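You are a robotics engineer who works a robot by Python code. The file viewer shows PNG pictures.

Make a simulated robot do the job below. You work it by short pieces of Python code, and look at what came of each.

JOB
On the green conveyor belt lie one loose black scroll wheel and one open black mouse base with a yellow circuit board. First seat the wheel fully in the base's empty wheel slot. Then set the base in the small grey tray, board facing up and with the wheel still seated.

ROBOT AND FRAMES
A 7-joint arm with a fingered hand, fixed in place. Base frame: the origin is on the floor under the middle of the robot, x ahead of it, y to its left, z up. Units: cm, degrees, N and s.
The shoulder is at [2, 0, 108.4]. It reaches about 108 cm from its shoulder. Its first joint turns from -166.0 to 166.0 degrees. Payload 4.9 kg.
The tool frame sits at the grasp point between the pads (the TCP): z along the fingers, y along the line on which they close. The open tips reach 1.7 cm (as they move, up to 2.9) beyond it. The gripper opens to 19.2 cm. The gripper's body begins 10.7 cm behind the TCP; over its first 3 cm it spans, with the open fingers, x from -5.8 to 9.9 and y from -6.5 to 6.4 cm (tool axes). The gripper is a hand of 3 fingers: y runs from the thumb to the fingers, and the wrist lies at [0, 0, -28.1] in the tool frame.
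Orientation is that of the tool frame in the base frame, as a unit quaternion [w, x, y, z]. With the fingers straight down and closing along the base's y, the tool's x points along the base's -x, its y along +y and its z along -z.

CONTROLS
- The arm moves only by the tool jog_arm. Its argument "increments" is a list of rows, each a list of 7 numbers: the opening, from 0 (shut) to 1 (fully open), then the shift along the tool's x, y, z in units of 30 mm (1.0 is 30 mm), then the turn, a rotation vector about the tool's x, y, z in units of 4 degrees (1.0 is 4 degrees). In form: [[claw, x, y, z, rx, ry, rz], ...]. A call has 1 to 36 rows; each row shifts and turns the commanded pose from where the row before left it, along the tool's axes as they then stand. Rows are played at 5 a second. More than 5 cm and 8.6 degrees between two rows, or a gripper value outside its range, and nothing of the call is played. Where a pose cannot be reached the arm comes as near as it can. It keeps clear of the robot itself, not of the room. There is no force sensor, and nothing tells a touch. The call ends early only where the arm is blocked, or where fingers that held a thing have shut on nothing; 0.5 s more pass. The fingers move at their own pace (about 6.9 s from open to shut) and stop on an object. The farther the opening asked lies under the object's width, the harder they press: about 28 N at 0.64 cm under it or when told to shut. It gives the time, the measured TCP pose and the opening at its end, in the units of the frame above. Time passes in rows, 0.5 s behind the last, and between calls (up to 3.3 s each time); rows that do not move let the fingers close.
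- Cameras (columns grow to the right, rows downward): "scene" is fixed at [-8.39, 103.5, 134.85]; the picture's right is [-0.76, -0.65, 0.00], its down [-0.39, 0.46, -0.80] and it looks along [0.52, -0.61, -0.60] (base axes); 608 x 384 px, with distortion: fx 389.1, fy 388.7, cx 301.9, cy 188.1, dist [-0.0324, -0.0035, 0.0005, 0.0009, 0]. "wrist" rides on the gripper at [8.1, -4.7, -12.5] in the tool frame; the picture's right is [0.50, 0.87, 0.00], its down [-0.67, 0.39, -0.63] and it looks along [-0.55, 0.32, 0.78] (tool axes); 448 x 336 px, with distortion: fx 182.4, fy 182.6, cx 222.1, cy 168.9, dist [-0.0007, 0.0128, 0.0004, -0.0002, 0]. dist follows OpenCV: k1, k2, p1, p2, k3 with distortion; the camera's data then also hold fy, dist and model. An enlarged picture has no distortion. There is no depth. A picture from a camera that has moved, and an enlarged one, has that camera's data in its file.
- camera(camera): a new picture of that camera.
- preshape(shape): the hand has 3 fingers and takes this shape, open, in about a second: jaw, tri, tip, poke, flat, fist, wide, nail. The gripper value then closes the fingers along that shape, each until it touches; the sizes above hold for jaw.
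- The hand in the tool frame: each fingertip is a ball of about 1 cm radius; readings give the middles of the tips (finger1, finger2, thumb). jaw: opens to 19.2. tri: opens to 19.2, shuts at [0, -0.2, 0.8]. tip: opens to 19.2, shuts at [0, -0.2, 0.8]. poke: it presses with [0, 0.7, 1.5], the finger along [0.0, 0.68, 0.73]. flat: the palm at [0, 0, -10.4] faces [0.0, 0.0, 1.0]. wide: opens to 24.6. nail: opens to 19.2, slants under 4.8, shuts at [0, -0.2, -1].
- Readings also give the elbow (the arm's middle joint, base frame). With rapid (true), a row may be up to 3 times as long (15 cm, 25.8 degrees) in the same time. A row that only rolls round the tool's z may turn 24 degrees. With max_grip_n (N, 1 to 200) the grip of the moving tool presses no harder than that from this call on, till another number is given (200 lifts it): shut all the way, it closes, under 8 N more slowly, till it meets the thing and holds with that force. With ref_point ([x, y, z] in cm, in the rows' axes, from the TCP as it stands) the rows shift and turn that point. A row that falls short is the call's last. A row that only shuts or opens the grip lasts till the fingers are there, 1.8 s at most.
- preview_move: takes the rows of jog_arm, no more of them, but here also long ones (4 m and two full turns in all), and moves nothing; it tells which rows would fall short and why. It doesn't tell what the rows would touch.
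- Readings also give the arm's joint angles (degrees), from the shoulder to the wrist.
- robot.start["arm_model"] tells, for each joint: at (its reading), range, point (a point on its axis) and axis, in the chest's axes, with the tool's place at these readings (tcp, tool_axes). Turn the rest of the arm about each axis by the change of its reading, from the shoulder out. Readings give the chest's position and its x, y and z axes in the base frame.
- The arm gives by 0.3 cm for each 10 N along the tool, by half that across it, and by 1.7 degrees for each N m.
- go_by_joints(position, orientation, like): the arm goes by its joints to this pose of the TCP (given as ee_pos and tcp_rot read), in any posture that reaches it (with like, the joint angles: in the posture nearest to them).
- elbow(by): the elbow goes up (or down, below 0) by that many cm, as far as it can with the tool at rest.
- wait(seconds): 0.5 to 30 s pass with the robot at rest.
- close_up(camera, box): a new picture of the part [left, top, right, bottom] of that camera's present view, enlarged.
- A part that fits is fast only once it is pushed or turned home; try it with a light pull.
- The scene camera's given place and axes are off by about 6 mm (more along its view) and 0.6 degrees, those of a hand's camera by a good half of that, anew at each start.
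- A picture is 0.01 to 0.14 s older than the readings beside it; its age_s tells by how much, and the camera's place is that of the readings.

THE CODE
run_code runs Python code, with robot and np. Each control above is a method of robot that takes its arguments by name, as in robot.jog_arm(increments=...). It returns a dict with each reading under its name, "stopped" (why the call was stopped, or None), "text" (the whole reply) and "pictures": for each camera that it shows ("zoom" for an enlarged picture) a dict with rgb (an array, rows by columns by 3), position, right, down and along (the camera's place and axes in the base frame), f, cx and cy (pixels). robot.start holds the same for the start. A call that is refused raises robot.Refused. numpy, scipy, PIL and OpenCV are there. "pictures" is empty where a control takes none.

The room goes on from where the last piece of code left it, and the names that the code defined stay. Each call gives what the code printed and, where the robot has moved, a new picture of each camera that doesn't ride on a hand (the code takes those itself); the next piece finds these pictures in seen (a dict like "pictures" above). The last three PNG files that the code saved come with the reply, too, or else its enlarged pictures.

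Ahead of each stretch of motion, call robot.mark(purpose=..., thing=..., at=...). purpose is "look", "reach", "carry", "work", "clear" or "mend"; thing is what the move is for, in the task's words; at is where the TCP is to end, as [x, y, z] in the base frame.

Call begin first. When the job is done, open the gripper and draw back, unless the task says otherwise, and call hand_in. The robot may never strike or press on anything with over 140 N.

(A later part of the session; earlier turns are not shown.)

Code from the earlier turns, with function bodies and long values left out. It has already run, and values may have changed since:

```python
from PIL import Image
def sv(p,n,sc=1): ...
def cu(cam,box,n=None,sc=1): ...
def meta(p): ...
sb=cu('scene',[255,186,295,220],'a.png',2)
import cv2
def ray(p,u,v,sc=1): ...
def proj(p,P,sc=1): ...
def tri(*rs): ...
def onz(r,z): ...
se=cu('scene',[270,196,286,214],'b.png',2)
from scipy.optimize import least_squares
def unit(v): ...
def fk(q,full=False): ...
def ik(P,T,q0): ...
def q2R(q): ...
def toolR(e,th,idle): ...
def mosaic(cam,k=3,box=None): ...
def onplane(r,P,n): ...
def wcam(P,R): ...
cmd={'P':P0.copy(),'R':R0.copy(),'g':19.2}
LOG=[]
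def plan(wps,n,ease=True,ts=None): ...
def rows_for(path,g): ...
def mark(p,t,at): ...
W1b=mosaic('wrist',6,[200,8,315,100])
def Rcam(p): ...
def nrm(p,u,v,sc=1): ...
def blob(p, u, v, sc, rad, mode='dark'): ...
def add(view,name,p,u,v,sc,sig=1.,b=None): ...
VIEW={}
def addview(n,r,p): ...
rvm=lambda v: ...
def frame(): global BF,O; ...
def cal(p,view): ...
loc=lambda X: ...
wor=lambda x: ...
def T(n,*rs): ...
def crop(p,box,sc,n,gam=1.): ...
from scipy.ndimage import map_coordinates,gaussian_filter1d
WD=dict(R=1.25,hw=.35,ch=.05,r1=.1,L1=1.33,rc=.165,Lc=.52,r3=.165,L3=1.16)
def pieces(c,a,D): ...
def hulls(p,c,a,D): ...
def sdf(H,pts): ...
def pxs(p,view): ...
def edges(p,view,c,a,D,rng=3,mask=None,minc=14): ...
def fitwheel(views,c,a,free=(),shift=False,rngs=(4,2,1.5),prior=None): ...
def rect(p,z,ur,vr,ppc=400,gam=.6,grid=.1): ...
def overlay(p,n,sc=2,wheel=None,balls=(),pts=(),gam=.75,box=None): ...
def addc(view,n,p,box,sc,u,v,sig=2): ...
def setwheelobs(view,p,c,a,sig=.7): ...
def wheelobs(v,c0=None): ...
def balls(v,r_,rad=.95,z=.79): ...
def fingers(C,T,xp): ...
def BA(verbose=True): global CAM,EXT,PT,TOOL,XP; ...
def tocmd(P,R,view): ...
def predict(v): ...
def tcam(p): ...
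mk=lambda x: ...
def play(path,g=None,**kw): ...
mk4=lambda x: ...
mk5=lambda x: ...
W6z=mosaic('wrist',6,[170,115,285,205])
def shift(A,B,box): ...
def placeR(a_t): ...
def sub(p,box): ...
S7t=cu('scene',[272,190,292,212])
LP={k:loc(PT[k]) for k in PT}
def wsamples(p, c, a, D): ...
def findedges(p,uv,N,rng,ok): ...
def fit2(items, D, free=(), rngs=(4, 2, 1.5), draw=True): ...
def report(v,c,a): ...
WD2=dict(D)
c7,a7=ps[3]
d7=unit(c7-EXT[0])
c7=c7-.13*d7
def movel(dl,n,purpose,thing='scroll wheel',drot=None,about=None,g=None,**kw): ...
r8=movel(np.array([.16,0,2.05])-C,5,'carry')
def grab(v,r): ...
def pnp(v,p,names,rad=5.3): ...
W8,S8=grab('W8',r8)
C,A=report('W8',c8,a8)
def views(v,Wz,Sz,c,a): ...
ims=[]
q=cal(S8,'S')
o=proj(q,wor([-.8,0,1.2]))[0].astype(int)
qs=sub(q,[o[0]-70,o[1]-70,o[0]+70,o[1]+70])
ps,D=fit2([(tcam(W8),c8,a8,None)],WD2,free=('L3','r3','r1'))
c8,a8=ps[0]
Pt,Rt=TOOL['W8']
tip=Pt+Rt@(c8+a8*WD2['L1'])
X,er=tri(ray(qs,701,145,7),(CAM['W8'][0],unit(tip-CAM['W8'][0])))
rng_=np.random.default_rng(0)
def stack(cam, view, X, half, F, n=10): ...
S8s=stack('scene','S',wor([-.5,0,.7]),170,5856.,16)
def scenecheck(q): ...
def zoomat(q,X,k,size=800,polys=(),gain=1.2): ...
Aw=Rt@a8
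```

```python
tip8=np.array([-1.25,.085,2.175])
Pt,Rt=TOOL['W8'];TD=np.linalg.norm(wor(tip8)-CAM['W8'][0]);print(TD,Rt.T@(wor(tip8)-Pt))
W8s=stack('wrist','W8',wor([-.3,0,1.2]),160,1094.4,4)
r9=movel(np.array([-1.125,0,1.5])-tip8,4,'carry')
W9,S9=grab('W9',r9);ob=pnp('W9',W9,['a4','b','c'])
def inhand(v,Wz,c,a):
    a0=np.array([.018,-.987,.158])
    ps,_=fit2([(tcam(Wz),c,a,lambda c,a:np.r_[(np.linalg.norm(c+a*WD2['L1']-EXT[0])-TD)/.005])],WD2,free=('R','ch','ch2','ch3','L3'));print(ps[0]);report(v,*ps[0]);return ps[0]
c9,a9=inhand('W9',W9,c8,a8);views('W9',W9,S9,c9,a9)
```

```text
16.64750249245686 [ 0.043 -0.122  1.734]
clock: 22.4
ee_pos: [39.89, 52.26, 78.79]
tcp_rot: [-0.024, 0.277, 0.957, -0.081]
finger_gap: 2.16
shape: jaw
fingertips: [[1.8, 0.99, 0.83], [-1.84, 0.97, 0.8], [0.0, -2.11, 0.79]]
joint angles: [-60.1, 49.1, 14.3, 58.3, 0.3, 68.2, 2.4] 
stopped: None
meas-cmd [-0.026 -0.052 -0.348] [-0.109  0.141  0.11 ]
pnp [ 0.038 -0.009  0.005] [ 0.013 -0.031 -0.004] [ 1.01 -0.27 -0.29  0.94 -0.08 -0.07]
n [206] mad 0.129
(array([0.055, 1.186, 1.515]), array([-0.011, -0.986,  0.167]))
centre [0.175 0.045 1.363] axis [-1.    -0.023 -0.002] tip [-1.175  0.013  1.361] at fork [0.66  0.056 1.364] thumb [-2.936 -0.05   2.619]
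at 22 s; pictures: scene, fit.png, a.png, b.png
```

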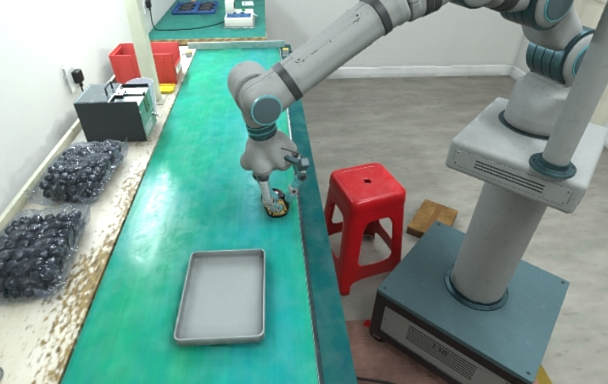

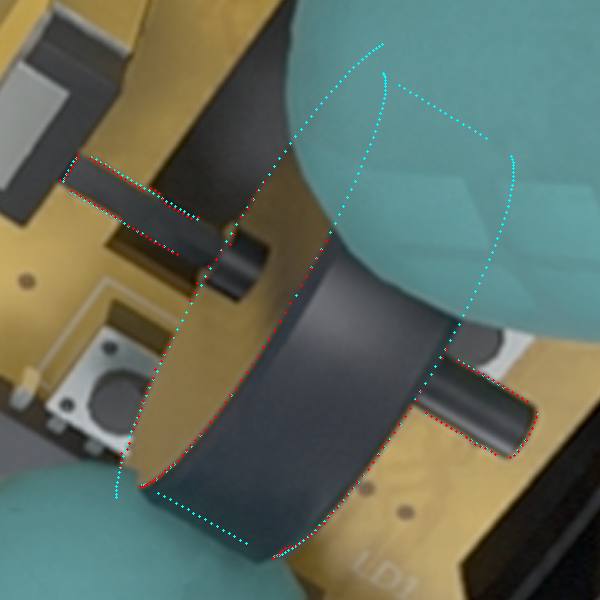

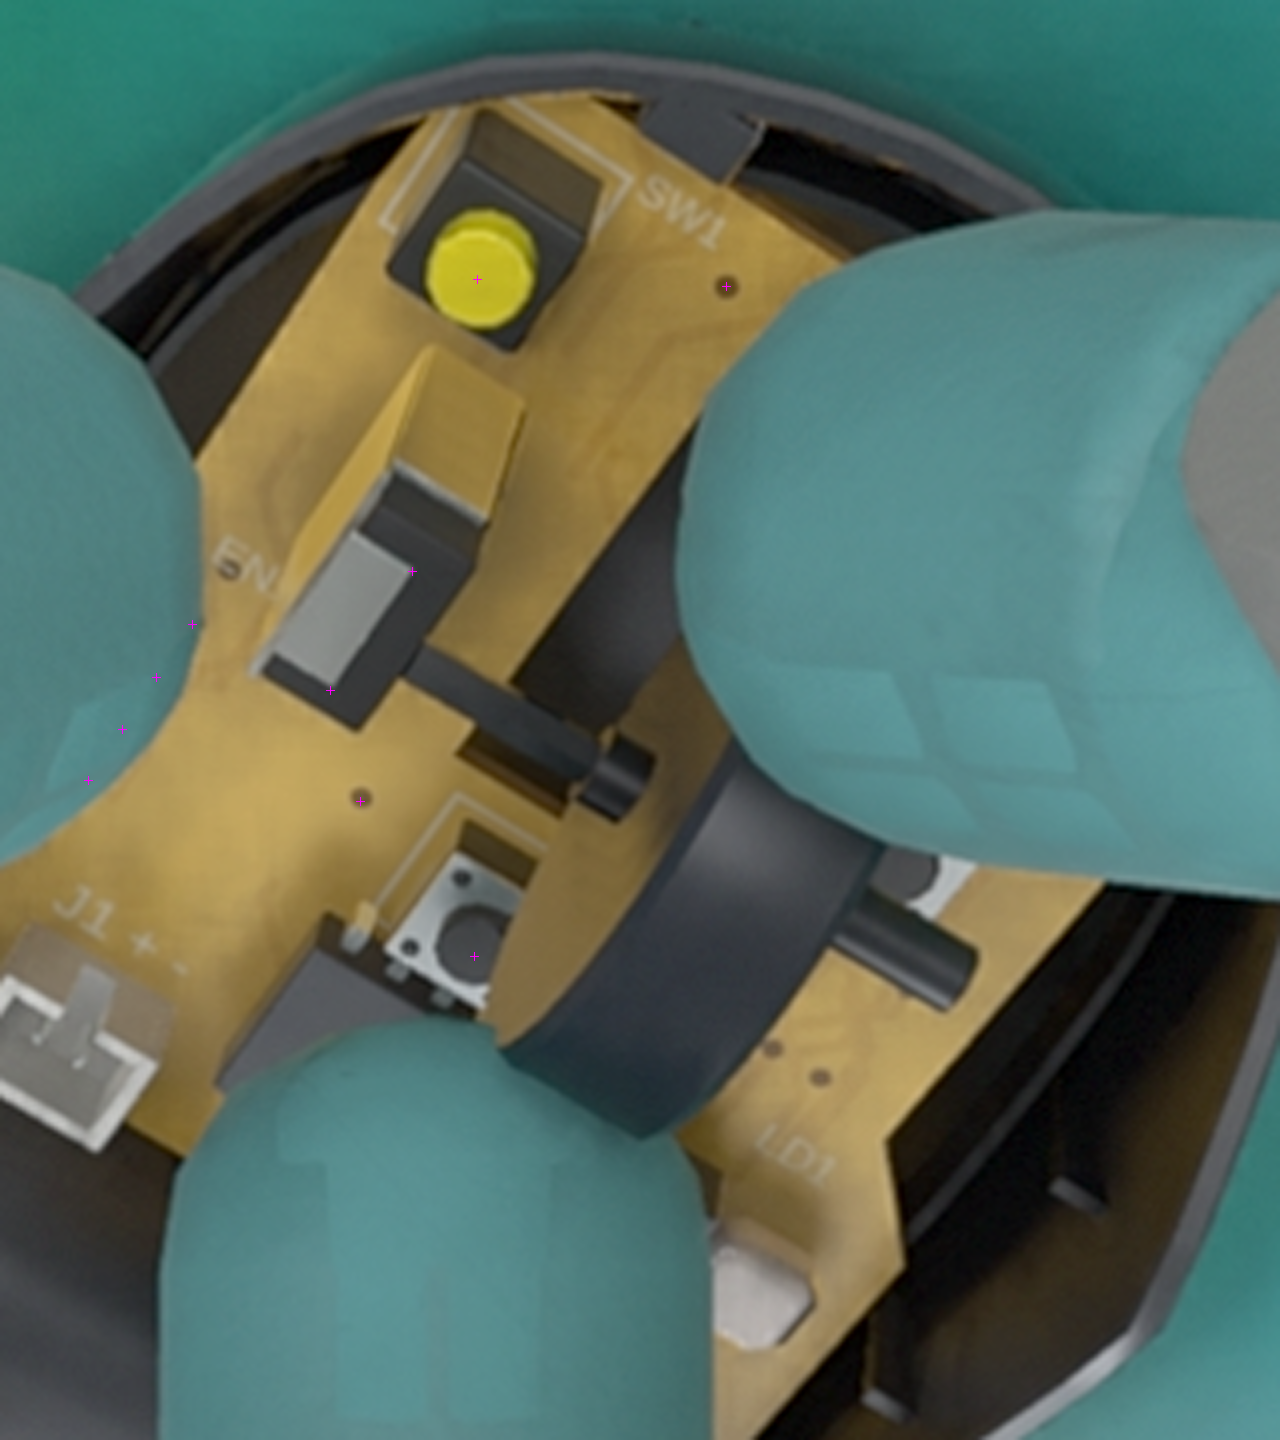

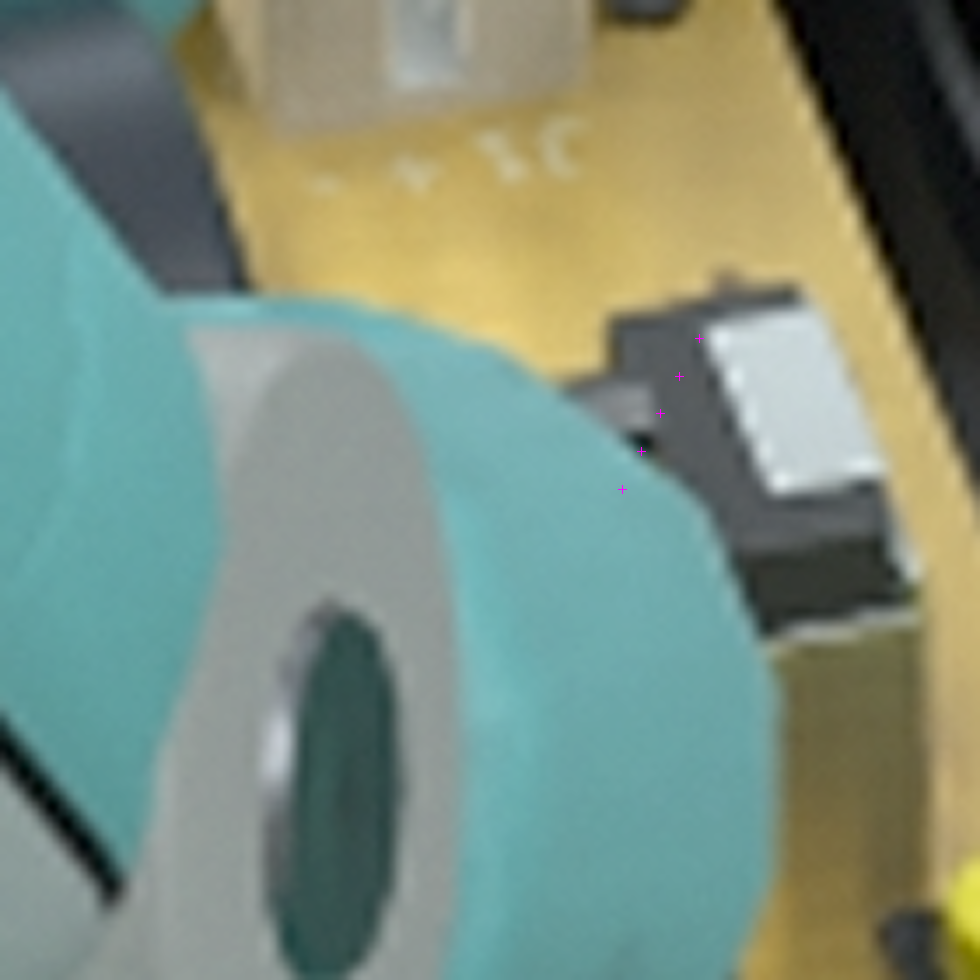

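```python
ob=pnp('W9',W9,['b','c','e1','e2'])
k=TD/np.linalg.norm(c8+a8*WD2['L1']-EXT[0]);WD3={n:v*k for n,v in WD2.items()};WD3['L3']=1.16*k
def inhand(v,Wz,c,a,sg=.01):
    ps,_=fit2([(tcam(Wz),c,a,lambda c,a:np.r_[(np.linalg.norm(c+a*WD3['L1']-EXT[0])-TD)/sg])],WD3);print(ps[0]);report(v,*ps[0]);return ps[0]
def report(v,c,a):
    Pt,Rt=TOOL[v];C=loc(Pt+Rt@c);A=BF.T@Rt@a
    print('centre',C,'axis',A,'tip',C+A*1.335,'at fork',C+A*(.66-C[0])/A[0],'thumb',loc(Pt+Rt@np.array([0,-2.09,.79])));return C,A
c8,a8=inhand('W8',W8,EXT[0]+(c8-EXT[0])*k,a8)
c9,a9=inhand('W9',W9,c8,a8)
for n,b in dict(collar=[465,300,485,325],thick=[548,360,568,375],f1=[655,170,740,230],thumb=[175,215,245,275]).items(): print(n,shift(W8,W9,b))
for v,i in(('W7',-3),('W8',-2),('W9',-1)): print(v,BF.T@(TOOL[v][0]-LOG[i][0]['P']),LOG[i][1]['clock'])
Image.fromarray(cv2.resize(np.hstack([W8['rgb'][230:430,390:600],W9['rgb'][230:430,390:600]]),None,fx=4,fy=4,interpolation=cv2.INTER_CUBIC)).save('a.png')
S9s=stack('scene','S',wor([-.5,0,.7]),170,5856.,12);scenecheck(S9s)
Pt,Rt=TOOL['W9'];X=Pt+Rt@(c9+a9*WD3['L1']);Aw=Rt@a9
Image.fromarray(np.hstack([zoomat(S9s,X,14,800,[hulls(S9s,X-Aw*1.35,Aw,WD)[1][0]],1.8),zoomat(cal(W9,'W9'),X,14,800,[hulls(cal(W9,'W9'),X-Aw*1.35,Aw,WD)[1][0]],1.8)])).save('b.png')
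```

```text
pnp [0.022 0.045 0.138] [ 0.019 -0.009  0.105] [ 0.   -0.13 -0.2  -0.03  4.42  4.12 -0.12 -0.16]
n [209] mad 0.099
(array([-0.008,  1.185,  1.529]), array([ 0.028, -0.989,  0.148]))
centre [0.073 0.052 2.159] axis [-1.     0.015  0.019] tip [-1.261  0.072  2.184] at fork [0.66  0.043 2.148] thumb [-3.032  0.019  3.434]
n [203] mad 0.153
(array([0.037, 1.179, 1.552]), array([-0.005, -0.988,  0.157]))
centre [0.145 0.082 1.461] axis [-1.    -0.019  0.009] tip [-1.19   0.056  1.473] at fork [0.66  0.092 1.457] thumb [-2.952 -0.     2.753]
collar [ 0.65  -3.303]
Traceback (most recent call last):
  File "code32", line 11, in <module>
    for n,b in dict(collar=[465,300,485,325],thick=[548,360,568,375],f1=[655,170,740,230],thumb=[175,215,245,275]).items(): print(n,shift(W8,W9,b))
                                                                                                                                    ~~~~~^^^^^^^^^
  File "code24", line 7, in shift
    M=np.eye(2,3,dtype='f4');cv2.findTransformECC(f(A),f(B),M,cv2.MOTION_TRANSLATION);return M[:,2]
                             ~~~~~~~~~~~~~~~~~~~~^^^^^^^^^^^^^^^^^^^^^^^^^^^^^^^^^^^^
cv2.error: OpenCV(4.12.0) /io/opencv/modules/video/src/ecc.cpp:589: error: (-7:Iterations do not converge) The algorithm stopped before its convergence. The correlation is going to be minimized. Images may be uncorrelated or non-overlapped in function 'findTransformECC'
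at 22 s; pictures: fit.png
```

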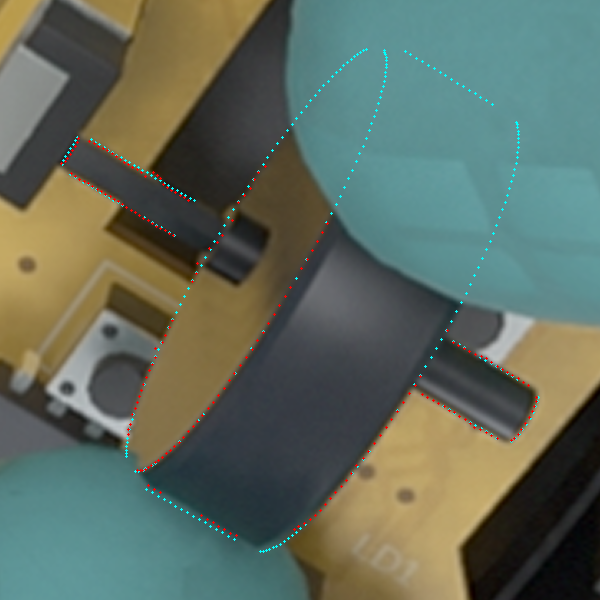

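```python
def via(p,u,v,rad=3.):
    G=p['rgb'][...,:2].astype(float).sum(2);i,j=int(round(u)),int(round(v));Y,X=np.mgrid[j-5:j+6,i-5:i+6];g=G[j-5:j+6,i-5:i+6];m=np.hypot(X-u,Y-v)<rad+1.5
    def f(x):
        r=np.hypot(X-x[0],Y-x[1]);return (x[2]-x[3]/(1+np.exp((r-x[4])/.5))-g)[m]
    r=least_squares(f,[u,v,np.percentile(g,75),100,rad-.3],loss='soft_l1',f_scale=8);return r.x[:2]
def pnp(v,p,names,rot=.08,pos=.07):
    Pt0,Rt0=VIEW[v];x=np.zeros(6);q=cal(p,v);uv0=proj(q,[wor(LP[k]) for k in names]);G=p['rgb'][...,:2].astype('f4').sum(2)
    Lp=cv2.GaussianBlur(G,(0,0),4)-cv2.GaussianBlur(G,(0,0),1.8)
    sc=[(np.sum(np.minimum(45,map_coordinates(Lp,[uv0[:,1]+j,uv0[:,0]+i],order=1))),i,j) for i in range(-12,13) for j in range(-12,13)];_,i,j=max(sc)
    ob=np.array([via(p,*via(p,u+i,v_+j)) for u,v_ in uv0])
    def st(x):
        P=Pt0+x[:3];R=rvm(x[3:])@Rt0;TOOL[v]=(P,R);CAM[v]=(P+R@EXT[0],R@EXT[1])
    def f(x):
        st(x);return np.r_[(proj(cal(p,v),[wor(LP[k]) for k in names])-ob).ravel()/.15,x[:3]/pos,x[3:]/rot]
    r=least_squares(f,x);r=least_squares(f,r.x,loss='soft_l1',f_scale=1.5);st(r.x);print('pnp',BF.T@r.x[:3],r.x[3:],(r.fun[:-6]*.15).round(2));return ob
pnp('W8',W8,['a4','b','c','e1','e3']);report('W8',c8,a8)
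pnp('W9',W9,['b','c','e1','e2']);report('W9',c9,a9)
for n,b in dict(f1=[655,170,740,230],thumb=[175,215,245,275]).items(): print(n,shift(W8,W9,b))
for v,i in(('W7',-3),('W8',-2),('W9',-1)): print(v,BF.T@(TOOL[v][0]-LOG[i][0]['P']),LOG[i][1]['clock'])
Image.fromarray(cv2.resize(np.hstack([W8['rgb'][230:430,390:600],W9['rgb'][230:430,390:600]]),None,fx=4,fy=4,interpolation=cv2.INTER_CUBIC)).save('a.png')
S9s=stack('scene','S',wor([-.5,0,.7]),170,5856.,12);scenecheck(S9s)
def tipview(v,Wz,Ss,c,a,n='b.png'):
    Pt,Rt=TOOL[v];X=Pt+Rt@(c+a*WD3['L1']);Aw=Rt@a
    Image.fromarray(np.hstack([zoomat(Ss,X,14,800,[h[0] for h in hulls(Ss,X-Aw*1.35,Aw,WD)[:2]],1.8),zoomat(cal(Wz,v),X,14,800,[hulls(cal(Wz,v),X-Aw*1.35,Aw,WD)[1][0]],1.8)])).save(n)
tipview('W9',W9,S9s,c9,a9)
```

```text
pnp [ 0.014  0.048 -0.007] [0.023 0.049 0.021] [ -0.02  -0.04  -0.17  -0.04  -0.02   0.1   10.31 -43.36  -0.04   0.38]
centre [0.069 0.064 2.189] axis [-1.     0.015  0.018] tip [-1.266  0.084  2.213] at fork [0.66  0.055 2.179] thumb [-3.037  0.03   3.463]
pnp [0.019 0.045 0.14 ] [ 0.031 -0.006  0.105] [-0.01 -0.15 -0.13  0.01  2.49  1.81 -0.09 -0.11]
centre [0.143 0.083 1.464] axis [-1.    -0.019  0.008] tip [-1.192  0.057  1.475] at fork [0.66  0.093 1.459] thumb [-2.954  0.001  2.754]
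f1 [-4.242 -1.943]
thumb [-0.032 -0.012]
W7 [ 0.053 -0.172 -0.166] 19.3
W8 [ 0.035 -0.14  -0.178] 20.7
W9 [-0.008 -0.082 -0.208] 22.4
scene check [[-0.92, 0.05], [-0.98, -0.14]]
at 22 s; pictures: a.png, b.png
```

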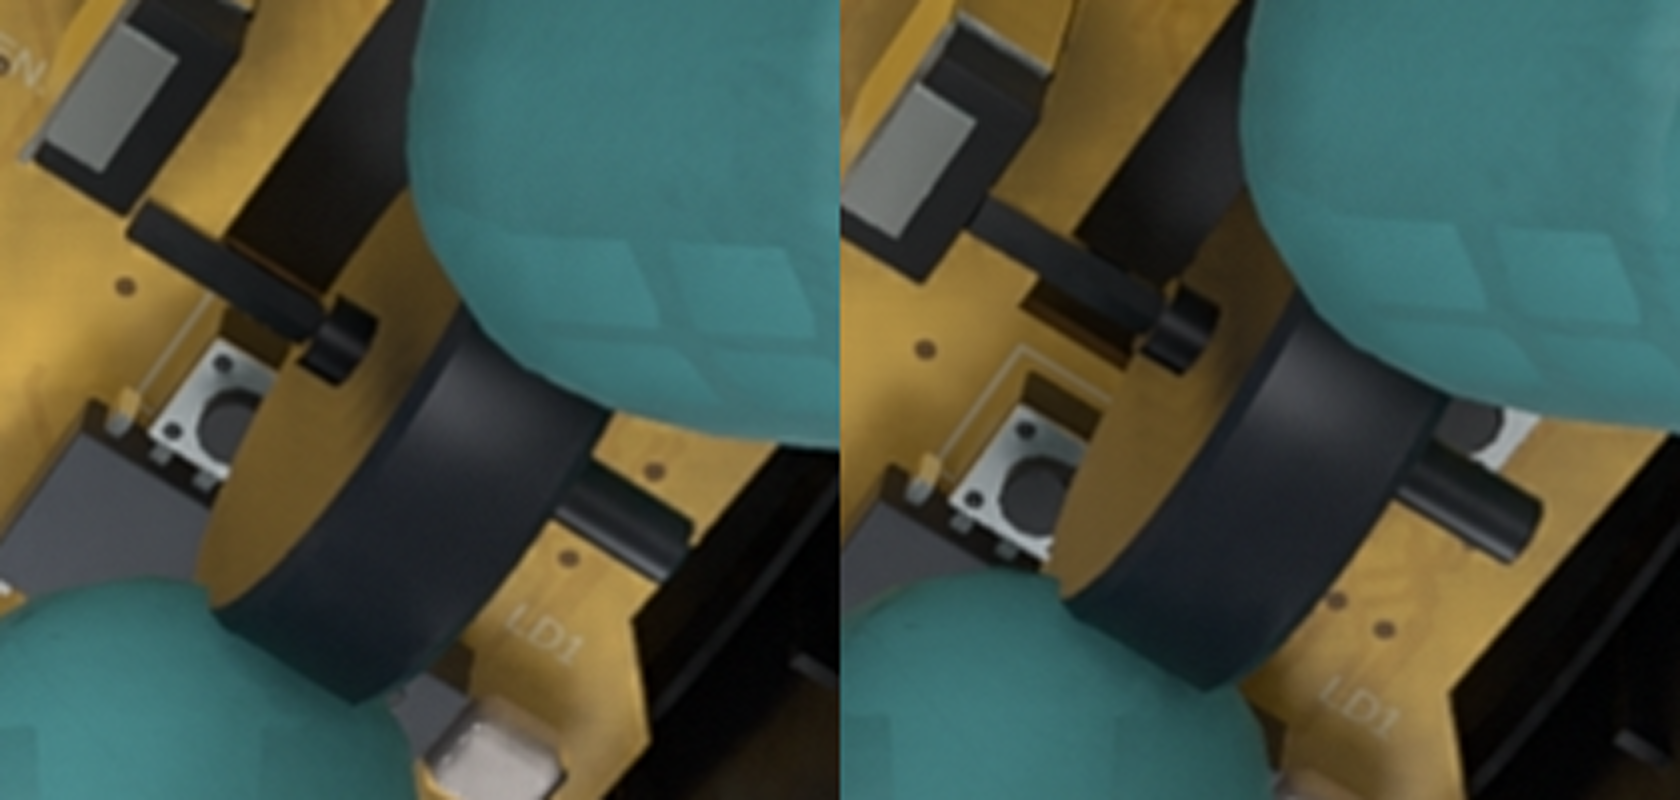

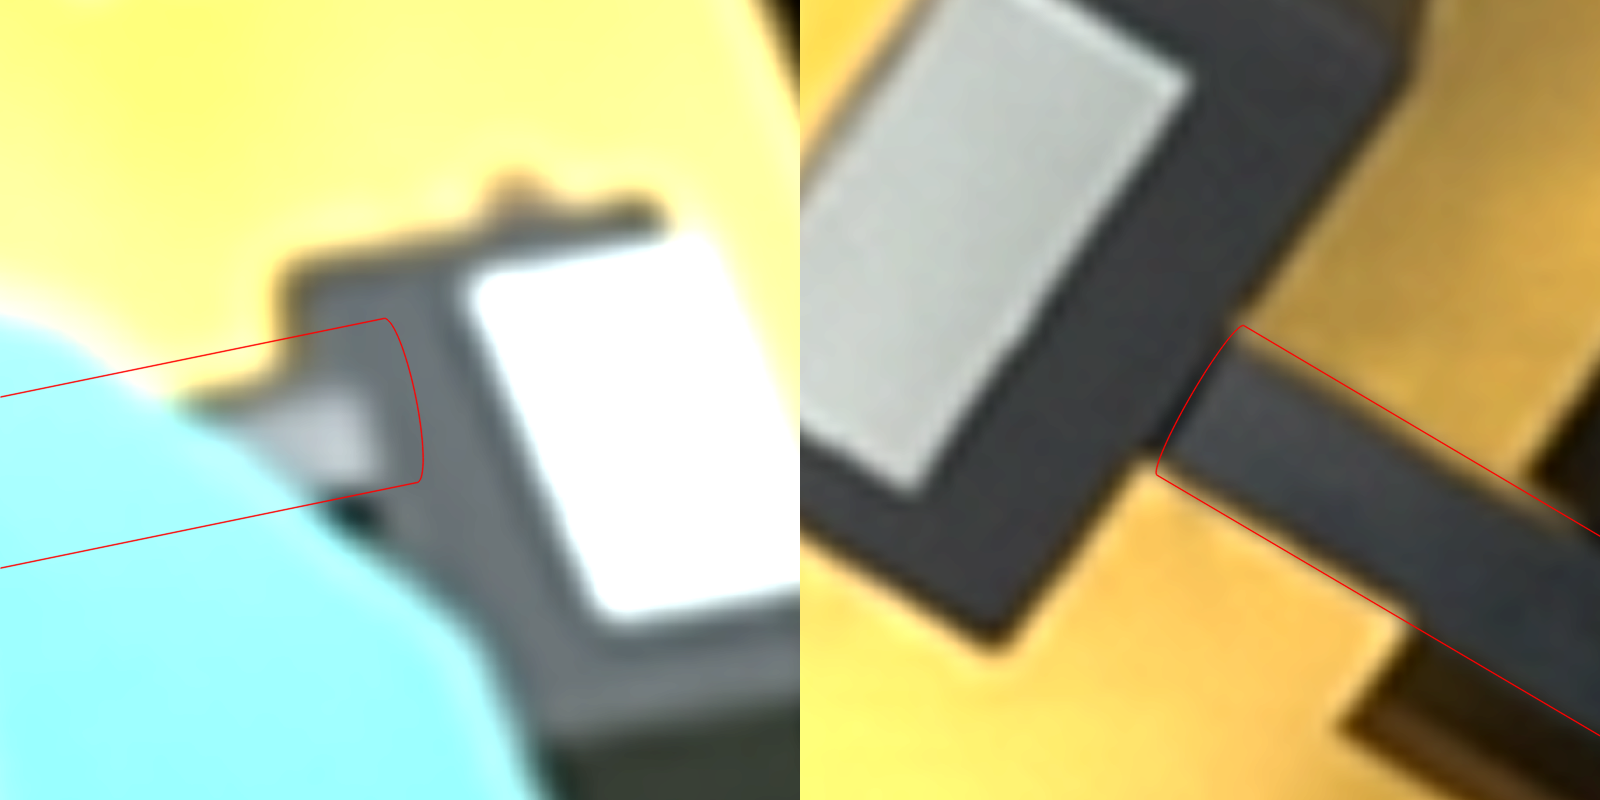

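```python
REF=cal(W1b,'W1');O0,BF0=O.copy(),BF.copy()
lw=lambda u,v:loc(onz(ray(REF,u,v,2),O[2]))
PATCH={'SW1':(lw(1163,305),.26,.12),'J1':(lw(630,415),.16,.14),'pm':(lw(637,468),.2,.12),'LD1':(lw(780,803),.24,.13),'U1c':(lw(822,507),.09,.09),'sw1c':(lw(1162,273),.08,.08),
 'tab':(np.array([-1.44,0,1.322]),.13,.37),'SW2':(lw(1174,553),.24,.11)}
for k_ in('a3','a4','b','c','d','e1','e2','e3'): PATCH[k_]=(LP[k_]*[1,1,0],.1,.1)
PATCH['pin']=(LP['pin'],.17,.17)
def match(q,names=None,srch=.12,thr=.8,blur=1.):
    out={};ppc=150
    def rc(p,w,c,hu,hv):
        us=np.arange(-round(hu*ppc),round(hu*ppc)+1)/ppc;vs=np.arange(-round(hv*ppc),round(hv*ppc)+1)/ppc;Vv,Uu=np.meshgrid(vs,us)
        uv=proj(p,w(np.c_[Uu.ravel(),Vv.ravel(),0*Uu.ravel()]+c));g=p['rgb'].astype('f4').sum(2)
        return map_coordinates(g,[uv[:,1],uv[:,0]],order=1).reshape(Uu.shape).astype('f4')
    n=round(srch*ppc)
    for k,(c,hu,hv) in PATCH.items():
        if names and k not in names: continue
        hu,hv=round(hu*ppc)/ppc,round(hv*ppc)/ppc
        t=cv2.GaussianBlur(rc(REF,lambda x:O0+x@BF0.T,c,hu,hv),(0,0),blur);im=cv2.GaussianBlur(rc(q,wor,c,hu+n/ppc,hv+n/ppc),(0,0),1.5)
        m=cv2.matchTemplate(im,t,cv2.TM_CCOEFF_NORMED);i,j=np.unravel_index(m.argmax(),m.shape)
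        if m.max()<thr or i in(0,2*n) or j in(0,2*n): continue
        di=.5*(m[i-1,j]-m[i+1,j])/(m[i-1,j]-2*m[i,j]+m[i+1,j]);dj=.5*(m[i,j-1]-m[i,j+1])/(m[i,j-1]-2*m[i,j]+m[i,j+1])
        out[k]=proj(q,wor(c+[(i+di-n)/ppc,(j+dj-n)/ppc,0]))[0]
    return out
def register(v,Wz,Ss,srch=.12):
    global O,BF
    Pt0,Rt0=VIEW[v];x=np.zeros(9)
    def st(x):
        global O,BF
        P=Pt0+x[:3];R=rvm(x[3:6])@Rt0;TOOL[v]=(P,R);CAM[v]=(P+R@EXT[0],R@EXT[1]);O=O0+BF0@[x[6],x[7],0];BF=rvm([0,0,x[8]])@BF0
    for it in range(2):
        mw=match(cal(Wz,v),srch=srch if it==0 else .04);ms=match(Ss,srch=srch if it==0 else .04,thr=.75,blur=2)
        def f(x):
            st(x);return np.r_[(proj(cal(Wz,v),wor([PATCH[k][0] for k in mw]))-list(mw.values())).ravel()/.2,(proj(Ss,wor([PATCH[k][0] for k in ms]))-list(ms.values())).ravel()/.3,x[:3]/.07,x[3:6]/.08]
        r=least_squares(f,x);r=least_squares(f,r.x,loss='soft_l1');r=least_squares(f,r.x,loss='cauchy',f_scale=1.5);x=r.x;st(x)
    res=np.linalg.norm(r.fun[:-6].reshape(-1,2),axis=1)
    print(v,'tool',BF.T@x[:3],x[3:6],'base',x[6:],' '.join('%s:%.1f'%t for t in zip(list(mw)+['S'+k for k in ms],res)))
register('W8',W8,S8s);report('W8',c8,a8)
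register('W9',W9,S9s);report('W9',c9,a9)
for v,i in(('W7',-3),('W8',-2),('W9',-1)): print(v,BF.T@(TOOL[v][0]-LOG[i][0]['P']))
tipview('W9',W9,S9s,c9,a9)
```

```text
W8 tool [0.005 0.052 0.001] [ 0.095 -0.028 -0.082] base [-0.    -0.    -0.059] SW1:0.4 J1:0.6 pm:1.0 LD1:1.1 sw1c:0.8 tab:0.4 a4:0.7 b:0.7 c:0.5 e2:0.7 e3:2.3 pin:6.9 SSW1:5.1 SSW2:3.6 Sc:0.3 Sd:0.8 Spin:0.8
centre [0.063 0.065 2.2  ] axis [-1.     0.016  0.016] tip [-1.271  0.086  2.221] at fork [0.66  0.056 2.19 ] thumb [-3.045  0.034  3.468]
W9 tool [0.033 0.034 0.112] [ 0.035 -0.051 -0.031] base [ 0.011 -0.    -0.139] SW1:0.1 J1:0.4 pm:0.6 LD1:1.3 U1c:1.3 sw1c:0.4 tab:0.1 b:0.3 c:0.3 e2:0.4 pin:0.8 SJ1:1.6 Spm:1.1 Stab:1.9 SSW2:1.1 Sc:0.2 Sd:1.0 Spin:1.0
centre [0.147 0.07  1.435] axis [-1.    -0.02   0.008] tip [-1.188  0.044  1.446] at fork [0.66  0.08  1.431] thumb [-2.951 -0.012  2.725]
W7 [ 0.053 -0.172 -0.166]
W8 [ 0.026 -0.137 -0.169]
W9 [ 0.006 -0.093 -0.237]
at 22 s; pictures: b.png
```

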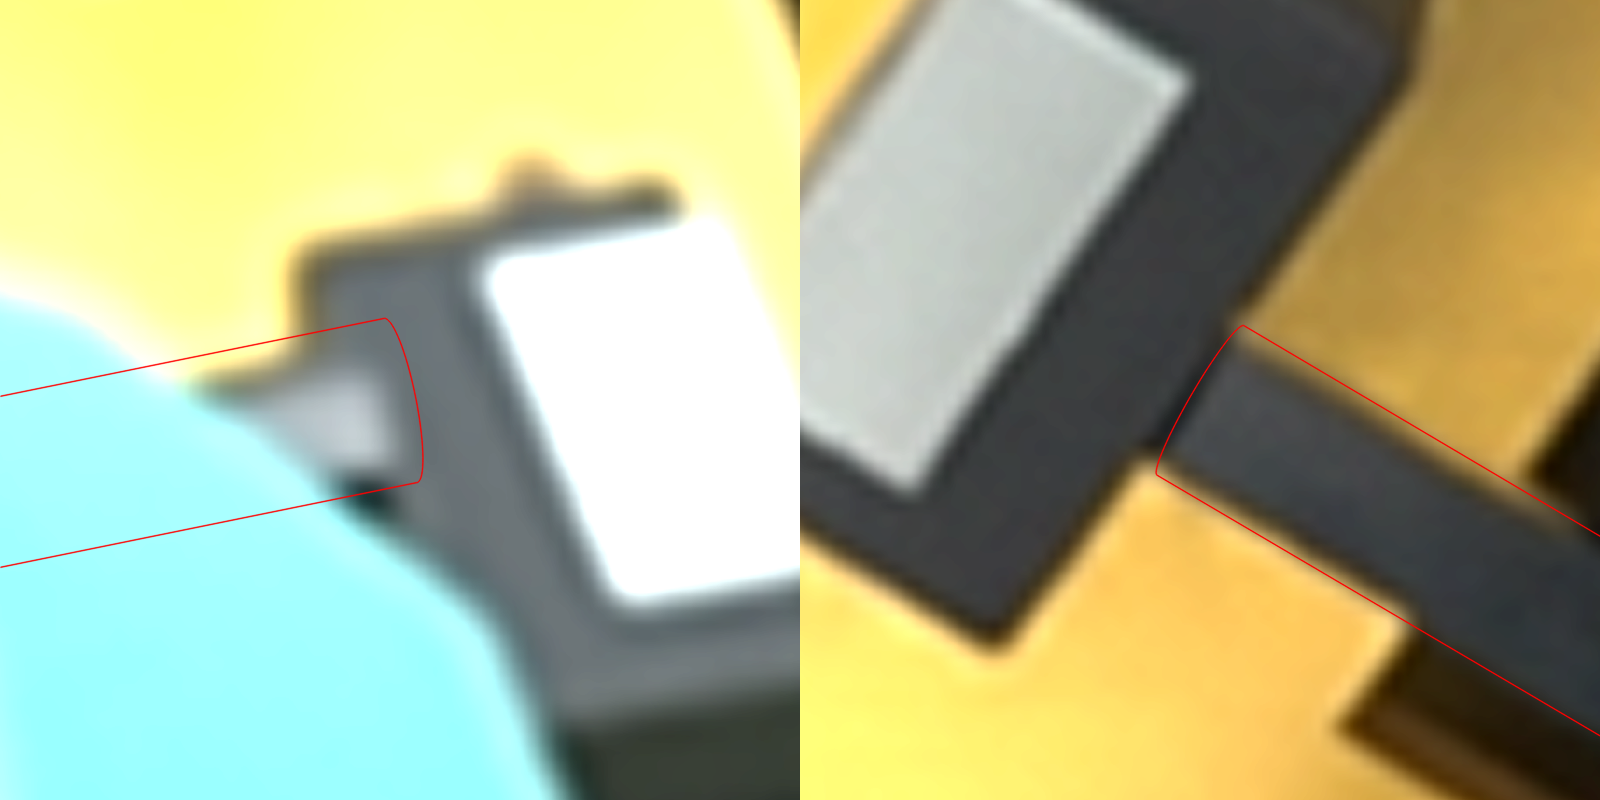

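```python
TD+=.06;k=TD/(TD-.06);WD3={n:v*k for n,v in WD3.items()}
ST={'c':c9,'a':a9,'n':9}
def measure(r,fit=True):
    ST['n']+=1;v='W%d'%ST['n']
    Wz=mosaic('wrist',6,[150,100,290,205]);addview(v,r,Wz);predict(v)
    Ss=stack('scene','S',O0+BF0@[-.5,0,.7],170,5856.,8)
    register(v,Wz,Ss,.2);ST[v]=(Wz,Ss)
    print('tool-cmd',BF.T@(TOOL[v][0]-cmd['P']),'tool',loc(TOOL[v][0]))
    try: print('f1',shift(W9,Wz,[655,170,740,230]))
    except Exception as ex: print('f1 ?')
    if fit: ST['c'],ST['a']=inhand(v,Wz,ST['c'],ST['a'])
    tipview(v,Wz,Ss,ST['c'],ST['a'])
    Image.fromarray(np.hstack([cv2.resize((255*(x/255.)**.7).astype('uint8'),(900,900),interpolation=cv2.INTER_CUBIC) for x in(Wz['rgb'][180:440,350:610],Ss['rgb'])])).save('a.png')
    return v
r10=movel([.05,-.02,0],2,'work');measure(r10)
```

```text
clock: 23.0
ee_pos: [39.87, 52.28, 78.75]
tcp_rot: [-0.024, 0.277, 0.957, -0.081]
finger_gap: 2.18
shape: jaw
fingertips: [[1.8, 0.99, 0.83], [-1.84, 0.97, 0.8], [0.0, -2.11, 0.79]]
joint angles: [-60.2, 49.2, 14.3, 58.2, 0.3, 68.2, 2.4] 
stopped: None
meas-cmd [-0.09  -0.063 -0.388] [-0.109  0.141  0.11 ]
W10 tool [0.035 0.032 0.114] [ 0.036 -0.061 -0.027] base [ 0.011 -0.004 -0.151] SW1:0.2 J1:0.3 pm:0.7 LD1:1.7 U1c:1.4 sw1c:1.1 tab:0.4 b:0.5 c:0.3 e2:0.3 pin:0.7 SSW1:5.0 SJ1:1.8 Spm:1.5 Stab:1.8 SSW2:1.6 Sc:0.3 Sd:1.0 Spin:1.0
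tool-cmd [-0.034 -0.052 -0.27 ] tool [-0.751  0.043  3.127]
f1 [1.951 2.248]
n [205] mad 0.106
(array([-0.01 ,  1.216,  1.586]), array([ 0.002, -0.988,  0.154]))
centre [0.189 0.047 1.363] axis [-1.    -0.012  0.011] tip [-1.146  0.031  1.377] at fork [0.66  0.053 1.358] thumb [-2.942  0.011  2.691]
at 23 s; pictures: scene, fit.png, b.png, a.png
```

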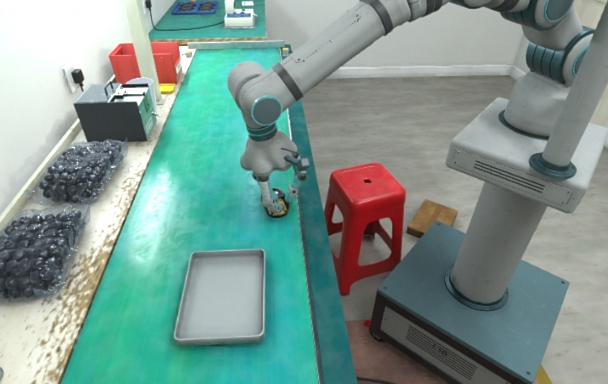

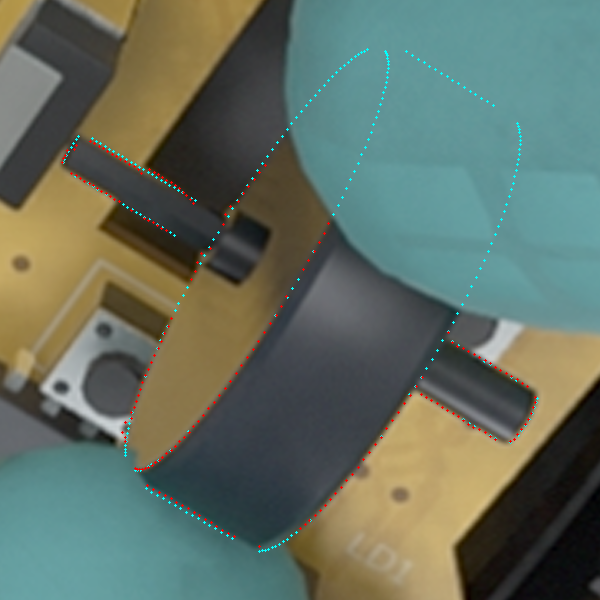

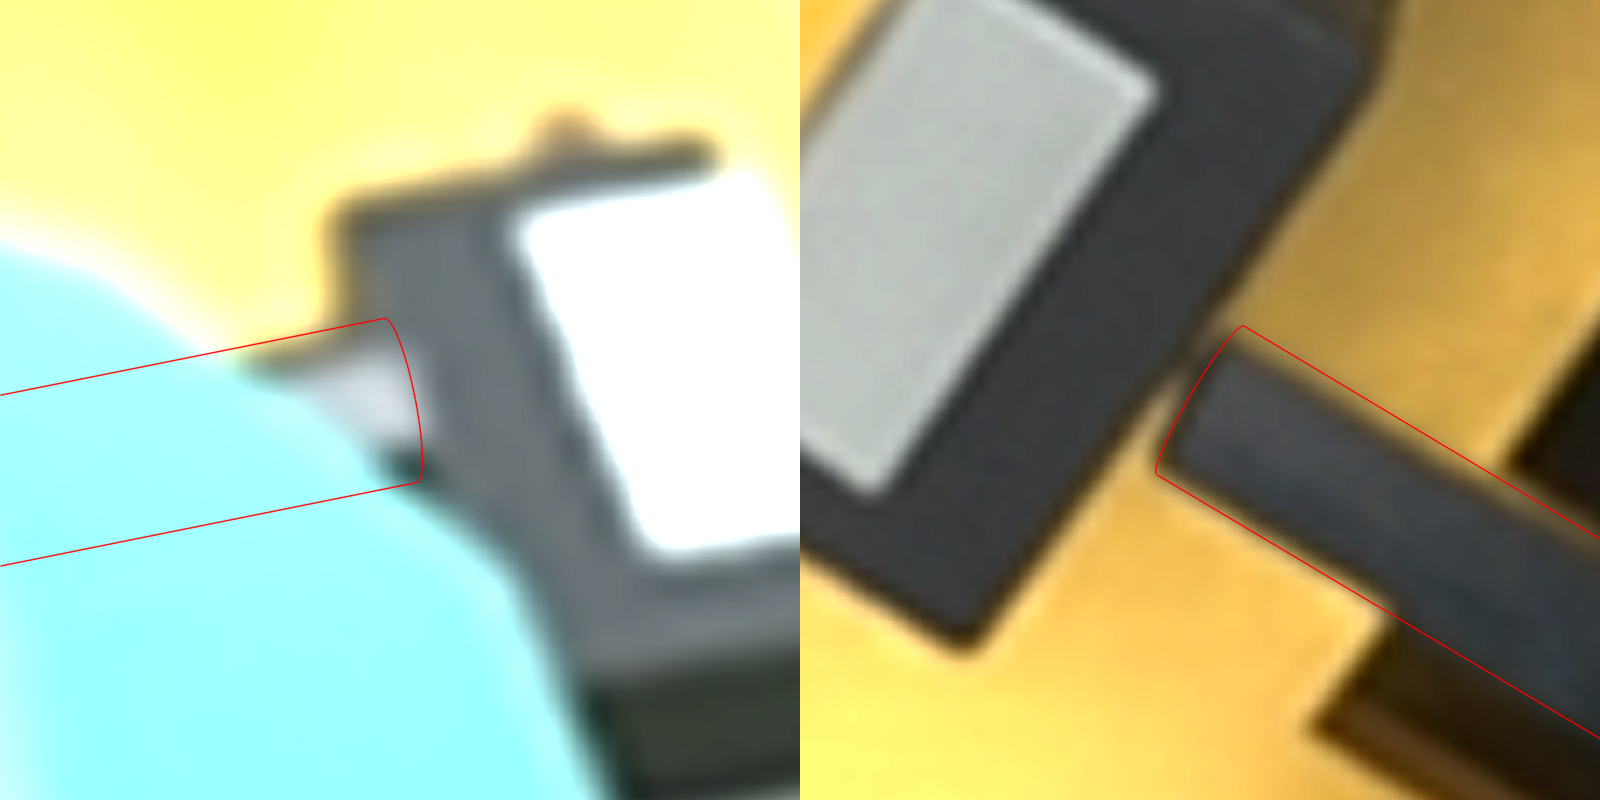

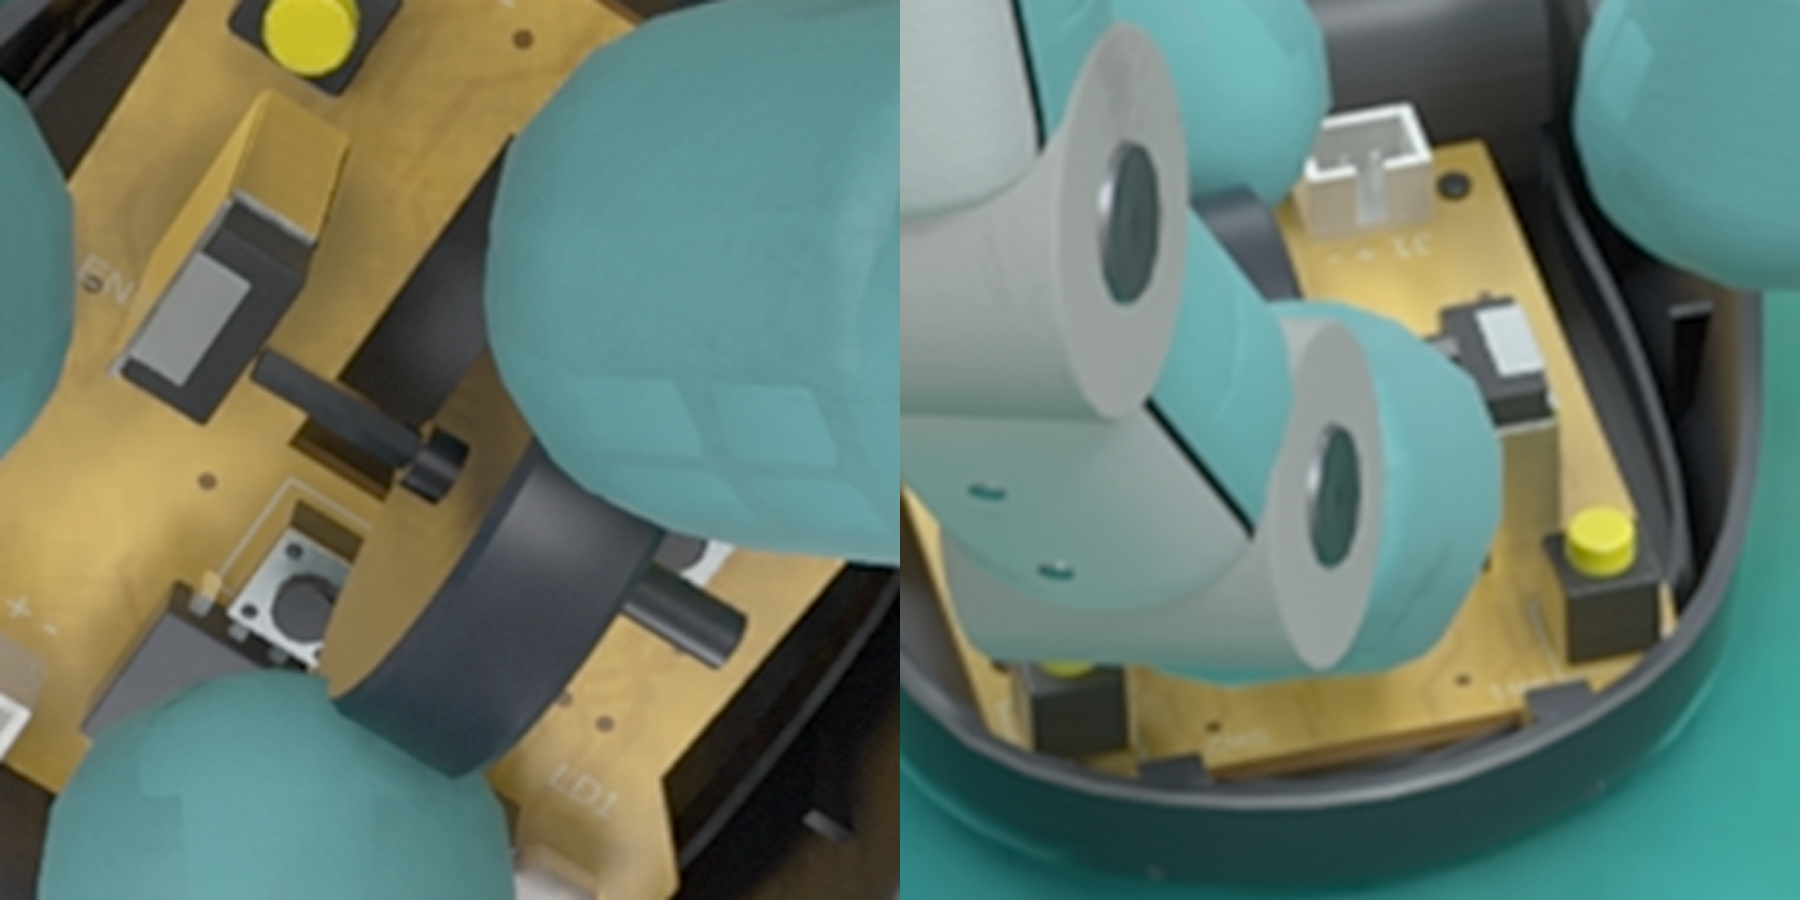

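```python
P=cmd['P'];R=cmd['R']
path=[(P+BF@np.array(x),R) for x in([.02,-.045,-.04],[.025,-.045,-.14],[.025,-.045,-.26],[.025,-.045,-.38],[.025,-.045,-.47])]
mark('work','scroll wheel',TOOL['W10'][0]+BF@[.025,-.045,-.47])
r11=play(path);measure(r11)
```

```text
clock: 24.3
ee_pos: [40.02, 52.12, 78.3]
tcp_rot: [-0.024, 0.277, 0.957, -0.081]
finger_gap: 2.2
shape: jaw
fingertips: [[1.8, 0.99, 0.83], [-1.84, 0.97, 0.8], [0.0, -2.11, 0.79]]
joint angles: [-60.1, 49.5, 14.4, 58.2, 0.3, 67.9, 2.4] 
stopped: None
meas-cmd [ 0.008 -0.219 -0.368] [-0.109  0.141  0.11 ]
W11 tool [-0.019  0.101  0.136] [ 0.357 -0.02  -0.057] base [ 0.052 -0.02  -0.479] J1:1.5 pm:0.7 U1c:0.5 sw1c:0.6 tab:1.7 b:1.1 c:1.0 e1:1.2 e2:0.3 e3:1.4 pin:0.7 SJ1:0.7 Spm:1.3 Stab:1.9 Spin:1.8
tool-cmd [-0.094 -0.037 -0.235] tool [-0.826  0.025  2.693]
f1 [4.59  1.447]
n [204] mad 0.103
(array([-0.003,  1.226,  1.575]), array([ 0.003, -0.987,  0.159]))
centre [0.133 0.045 0.942] axis [-1.    -0.018  0.001] tip [-1.202  0.021  0.944] at fork [0.66  0.055 0.941] thumb [-3.015 -0.021  2.247]
at 24 s; pictures: scene, fit.png, b.png, a.png
```

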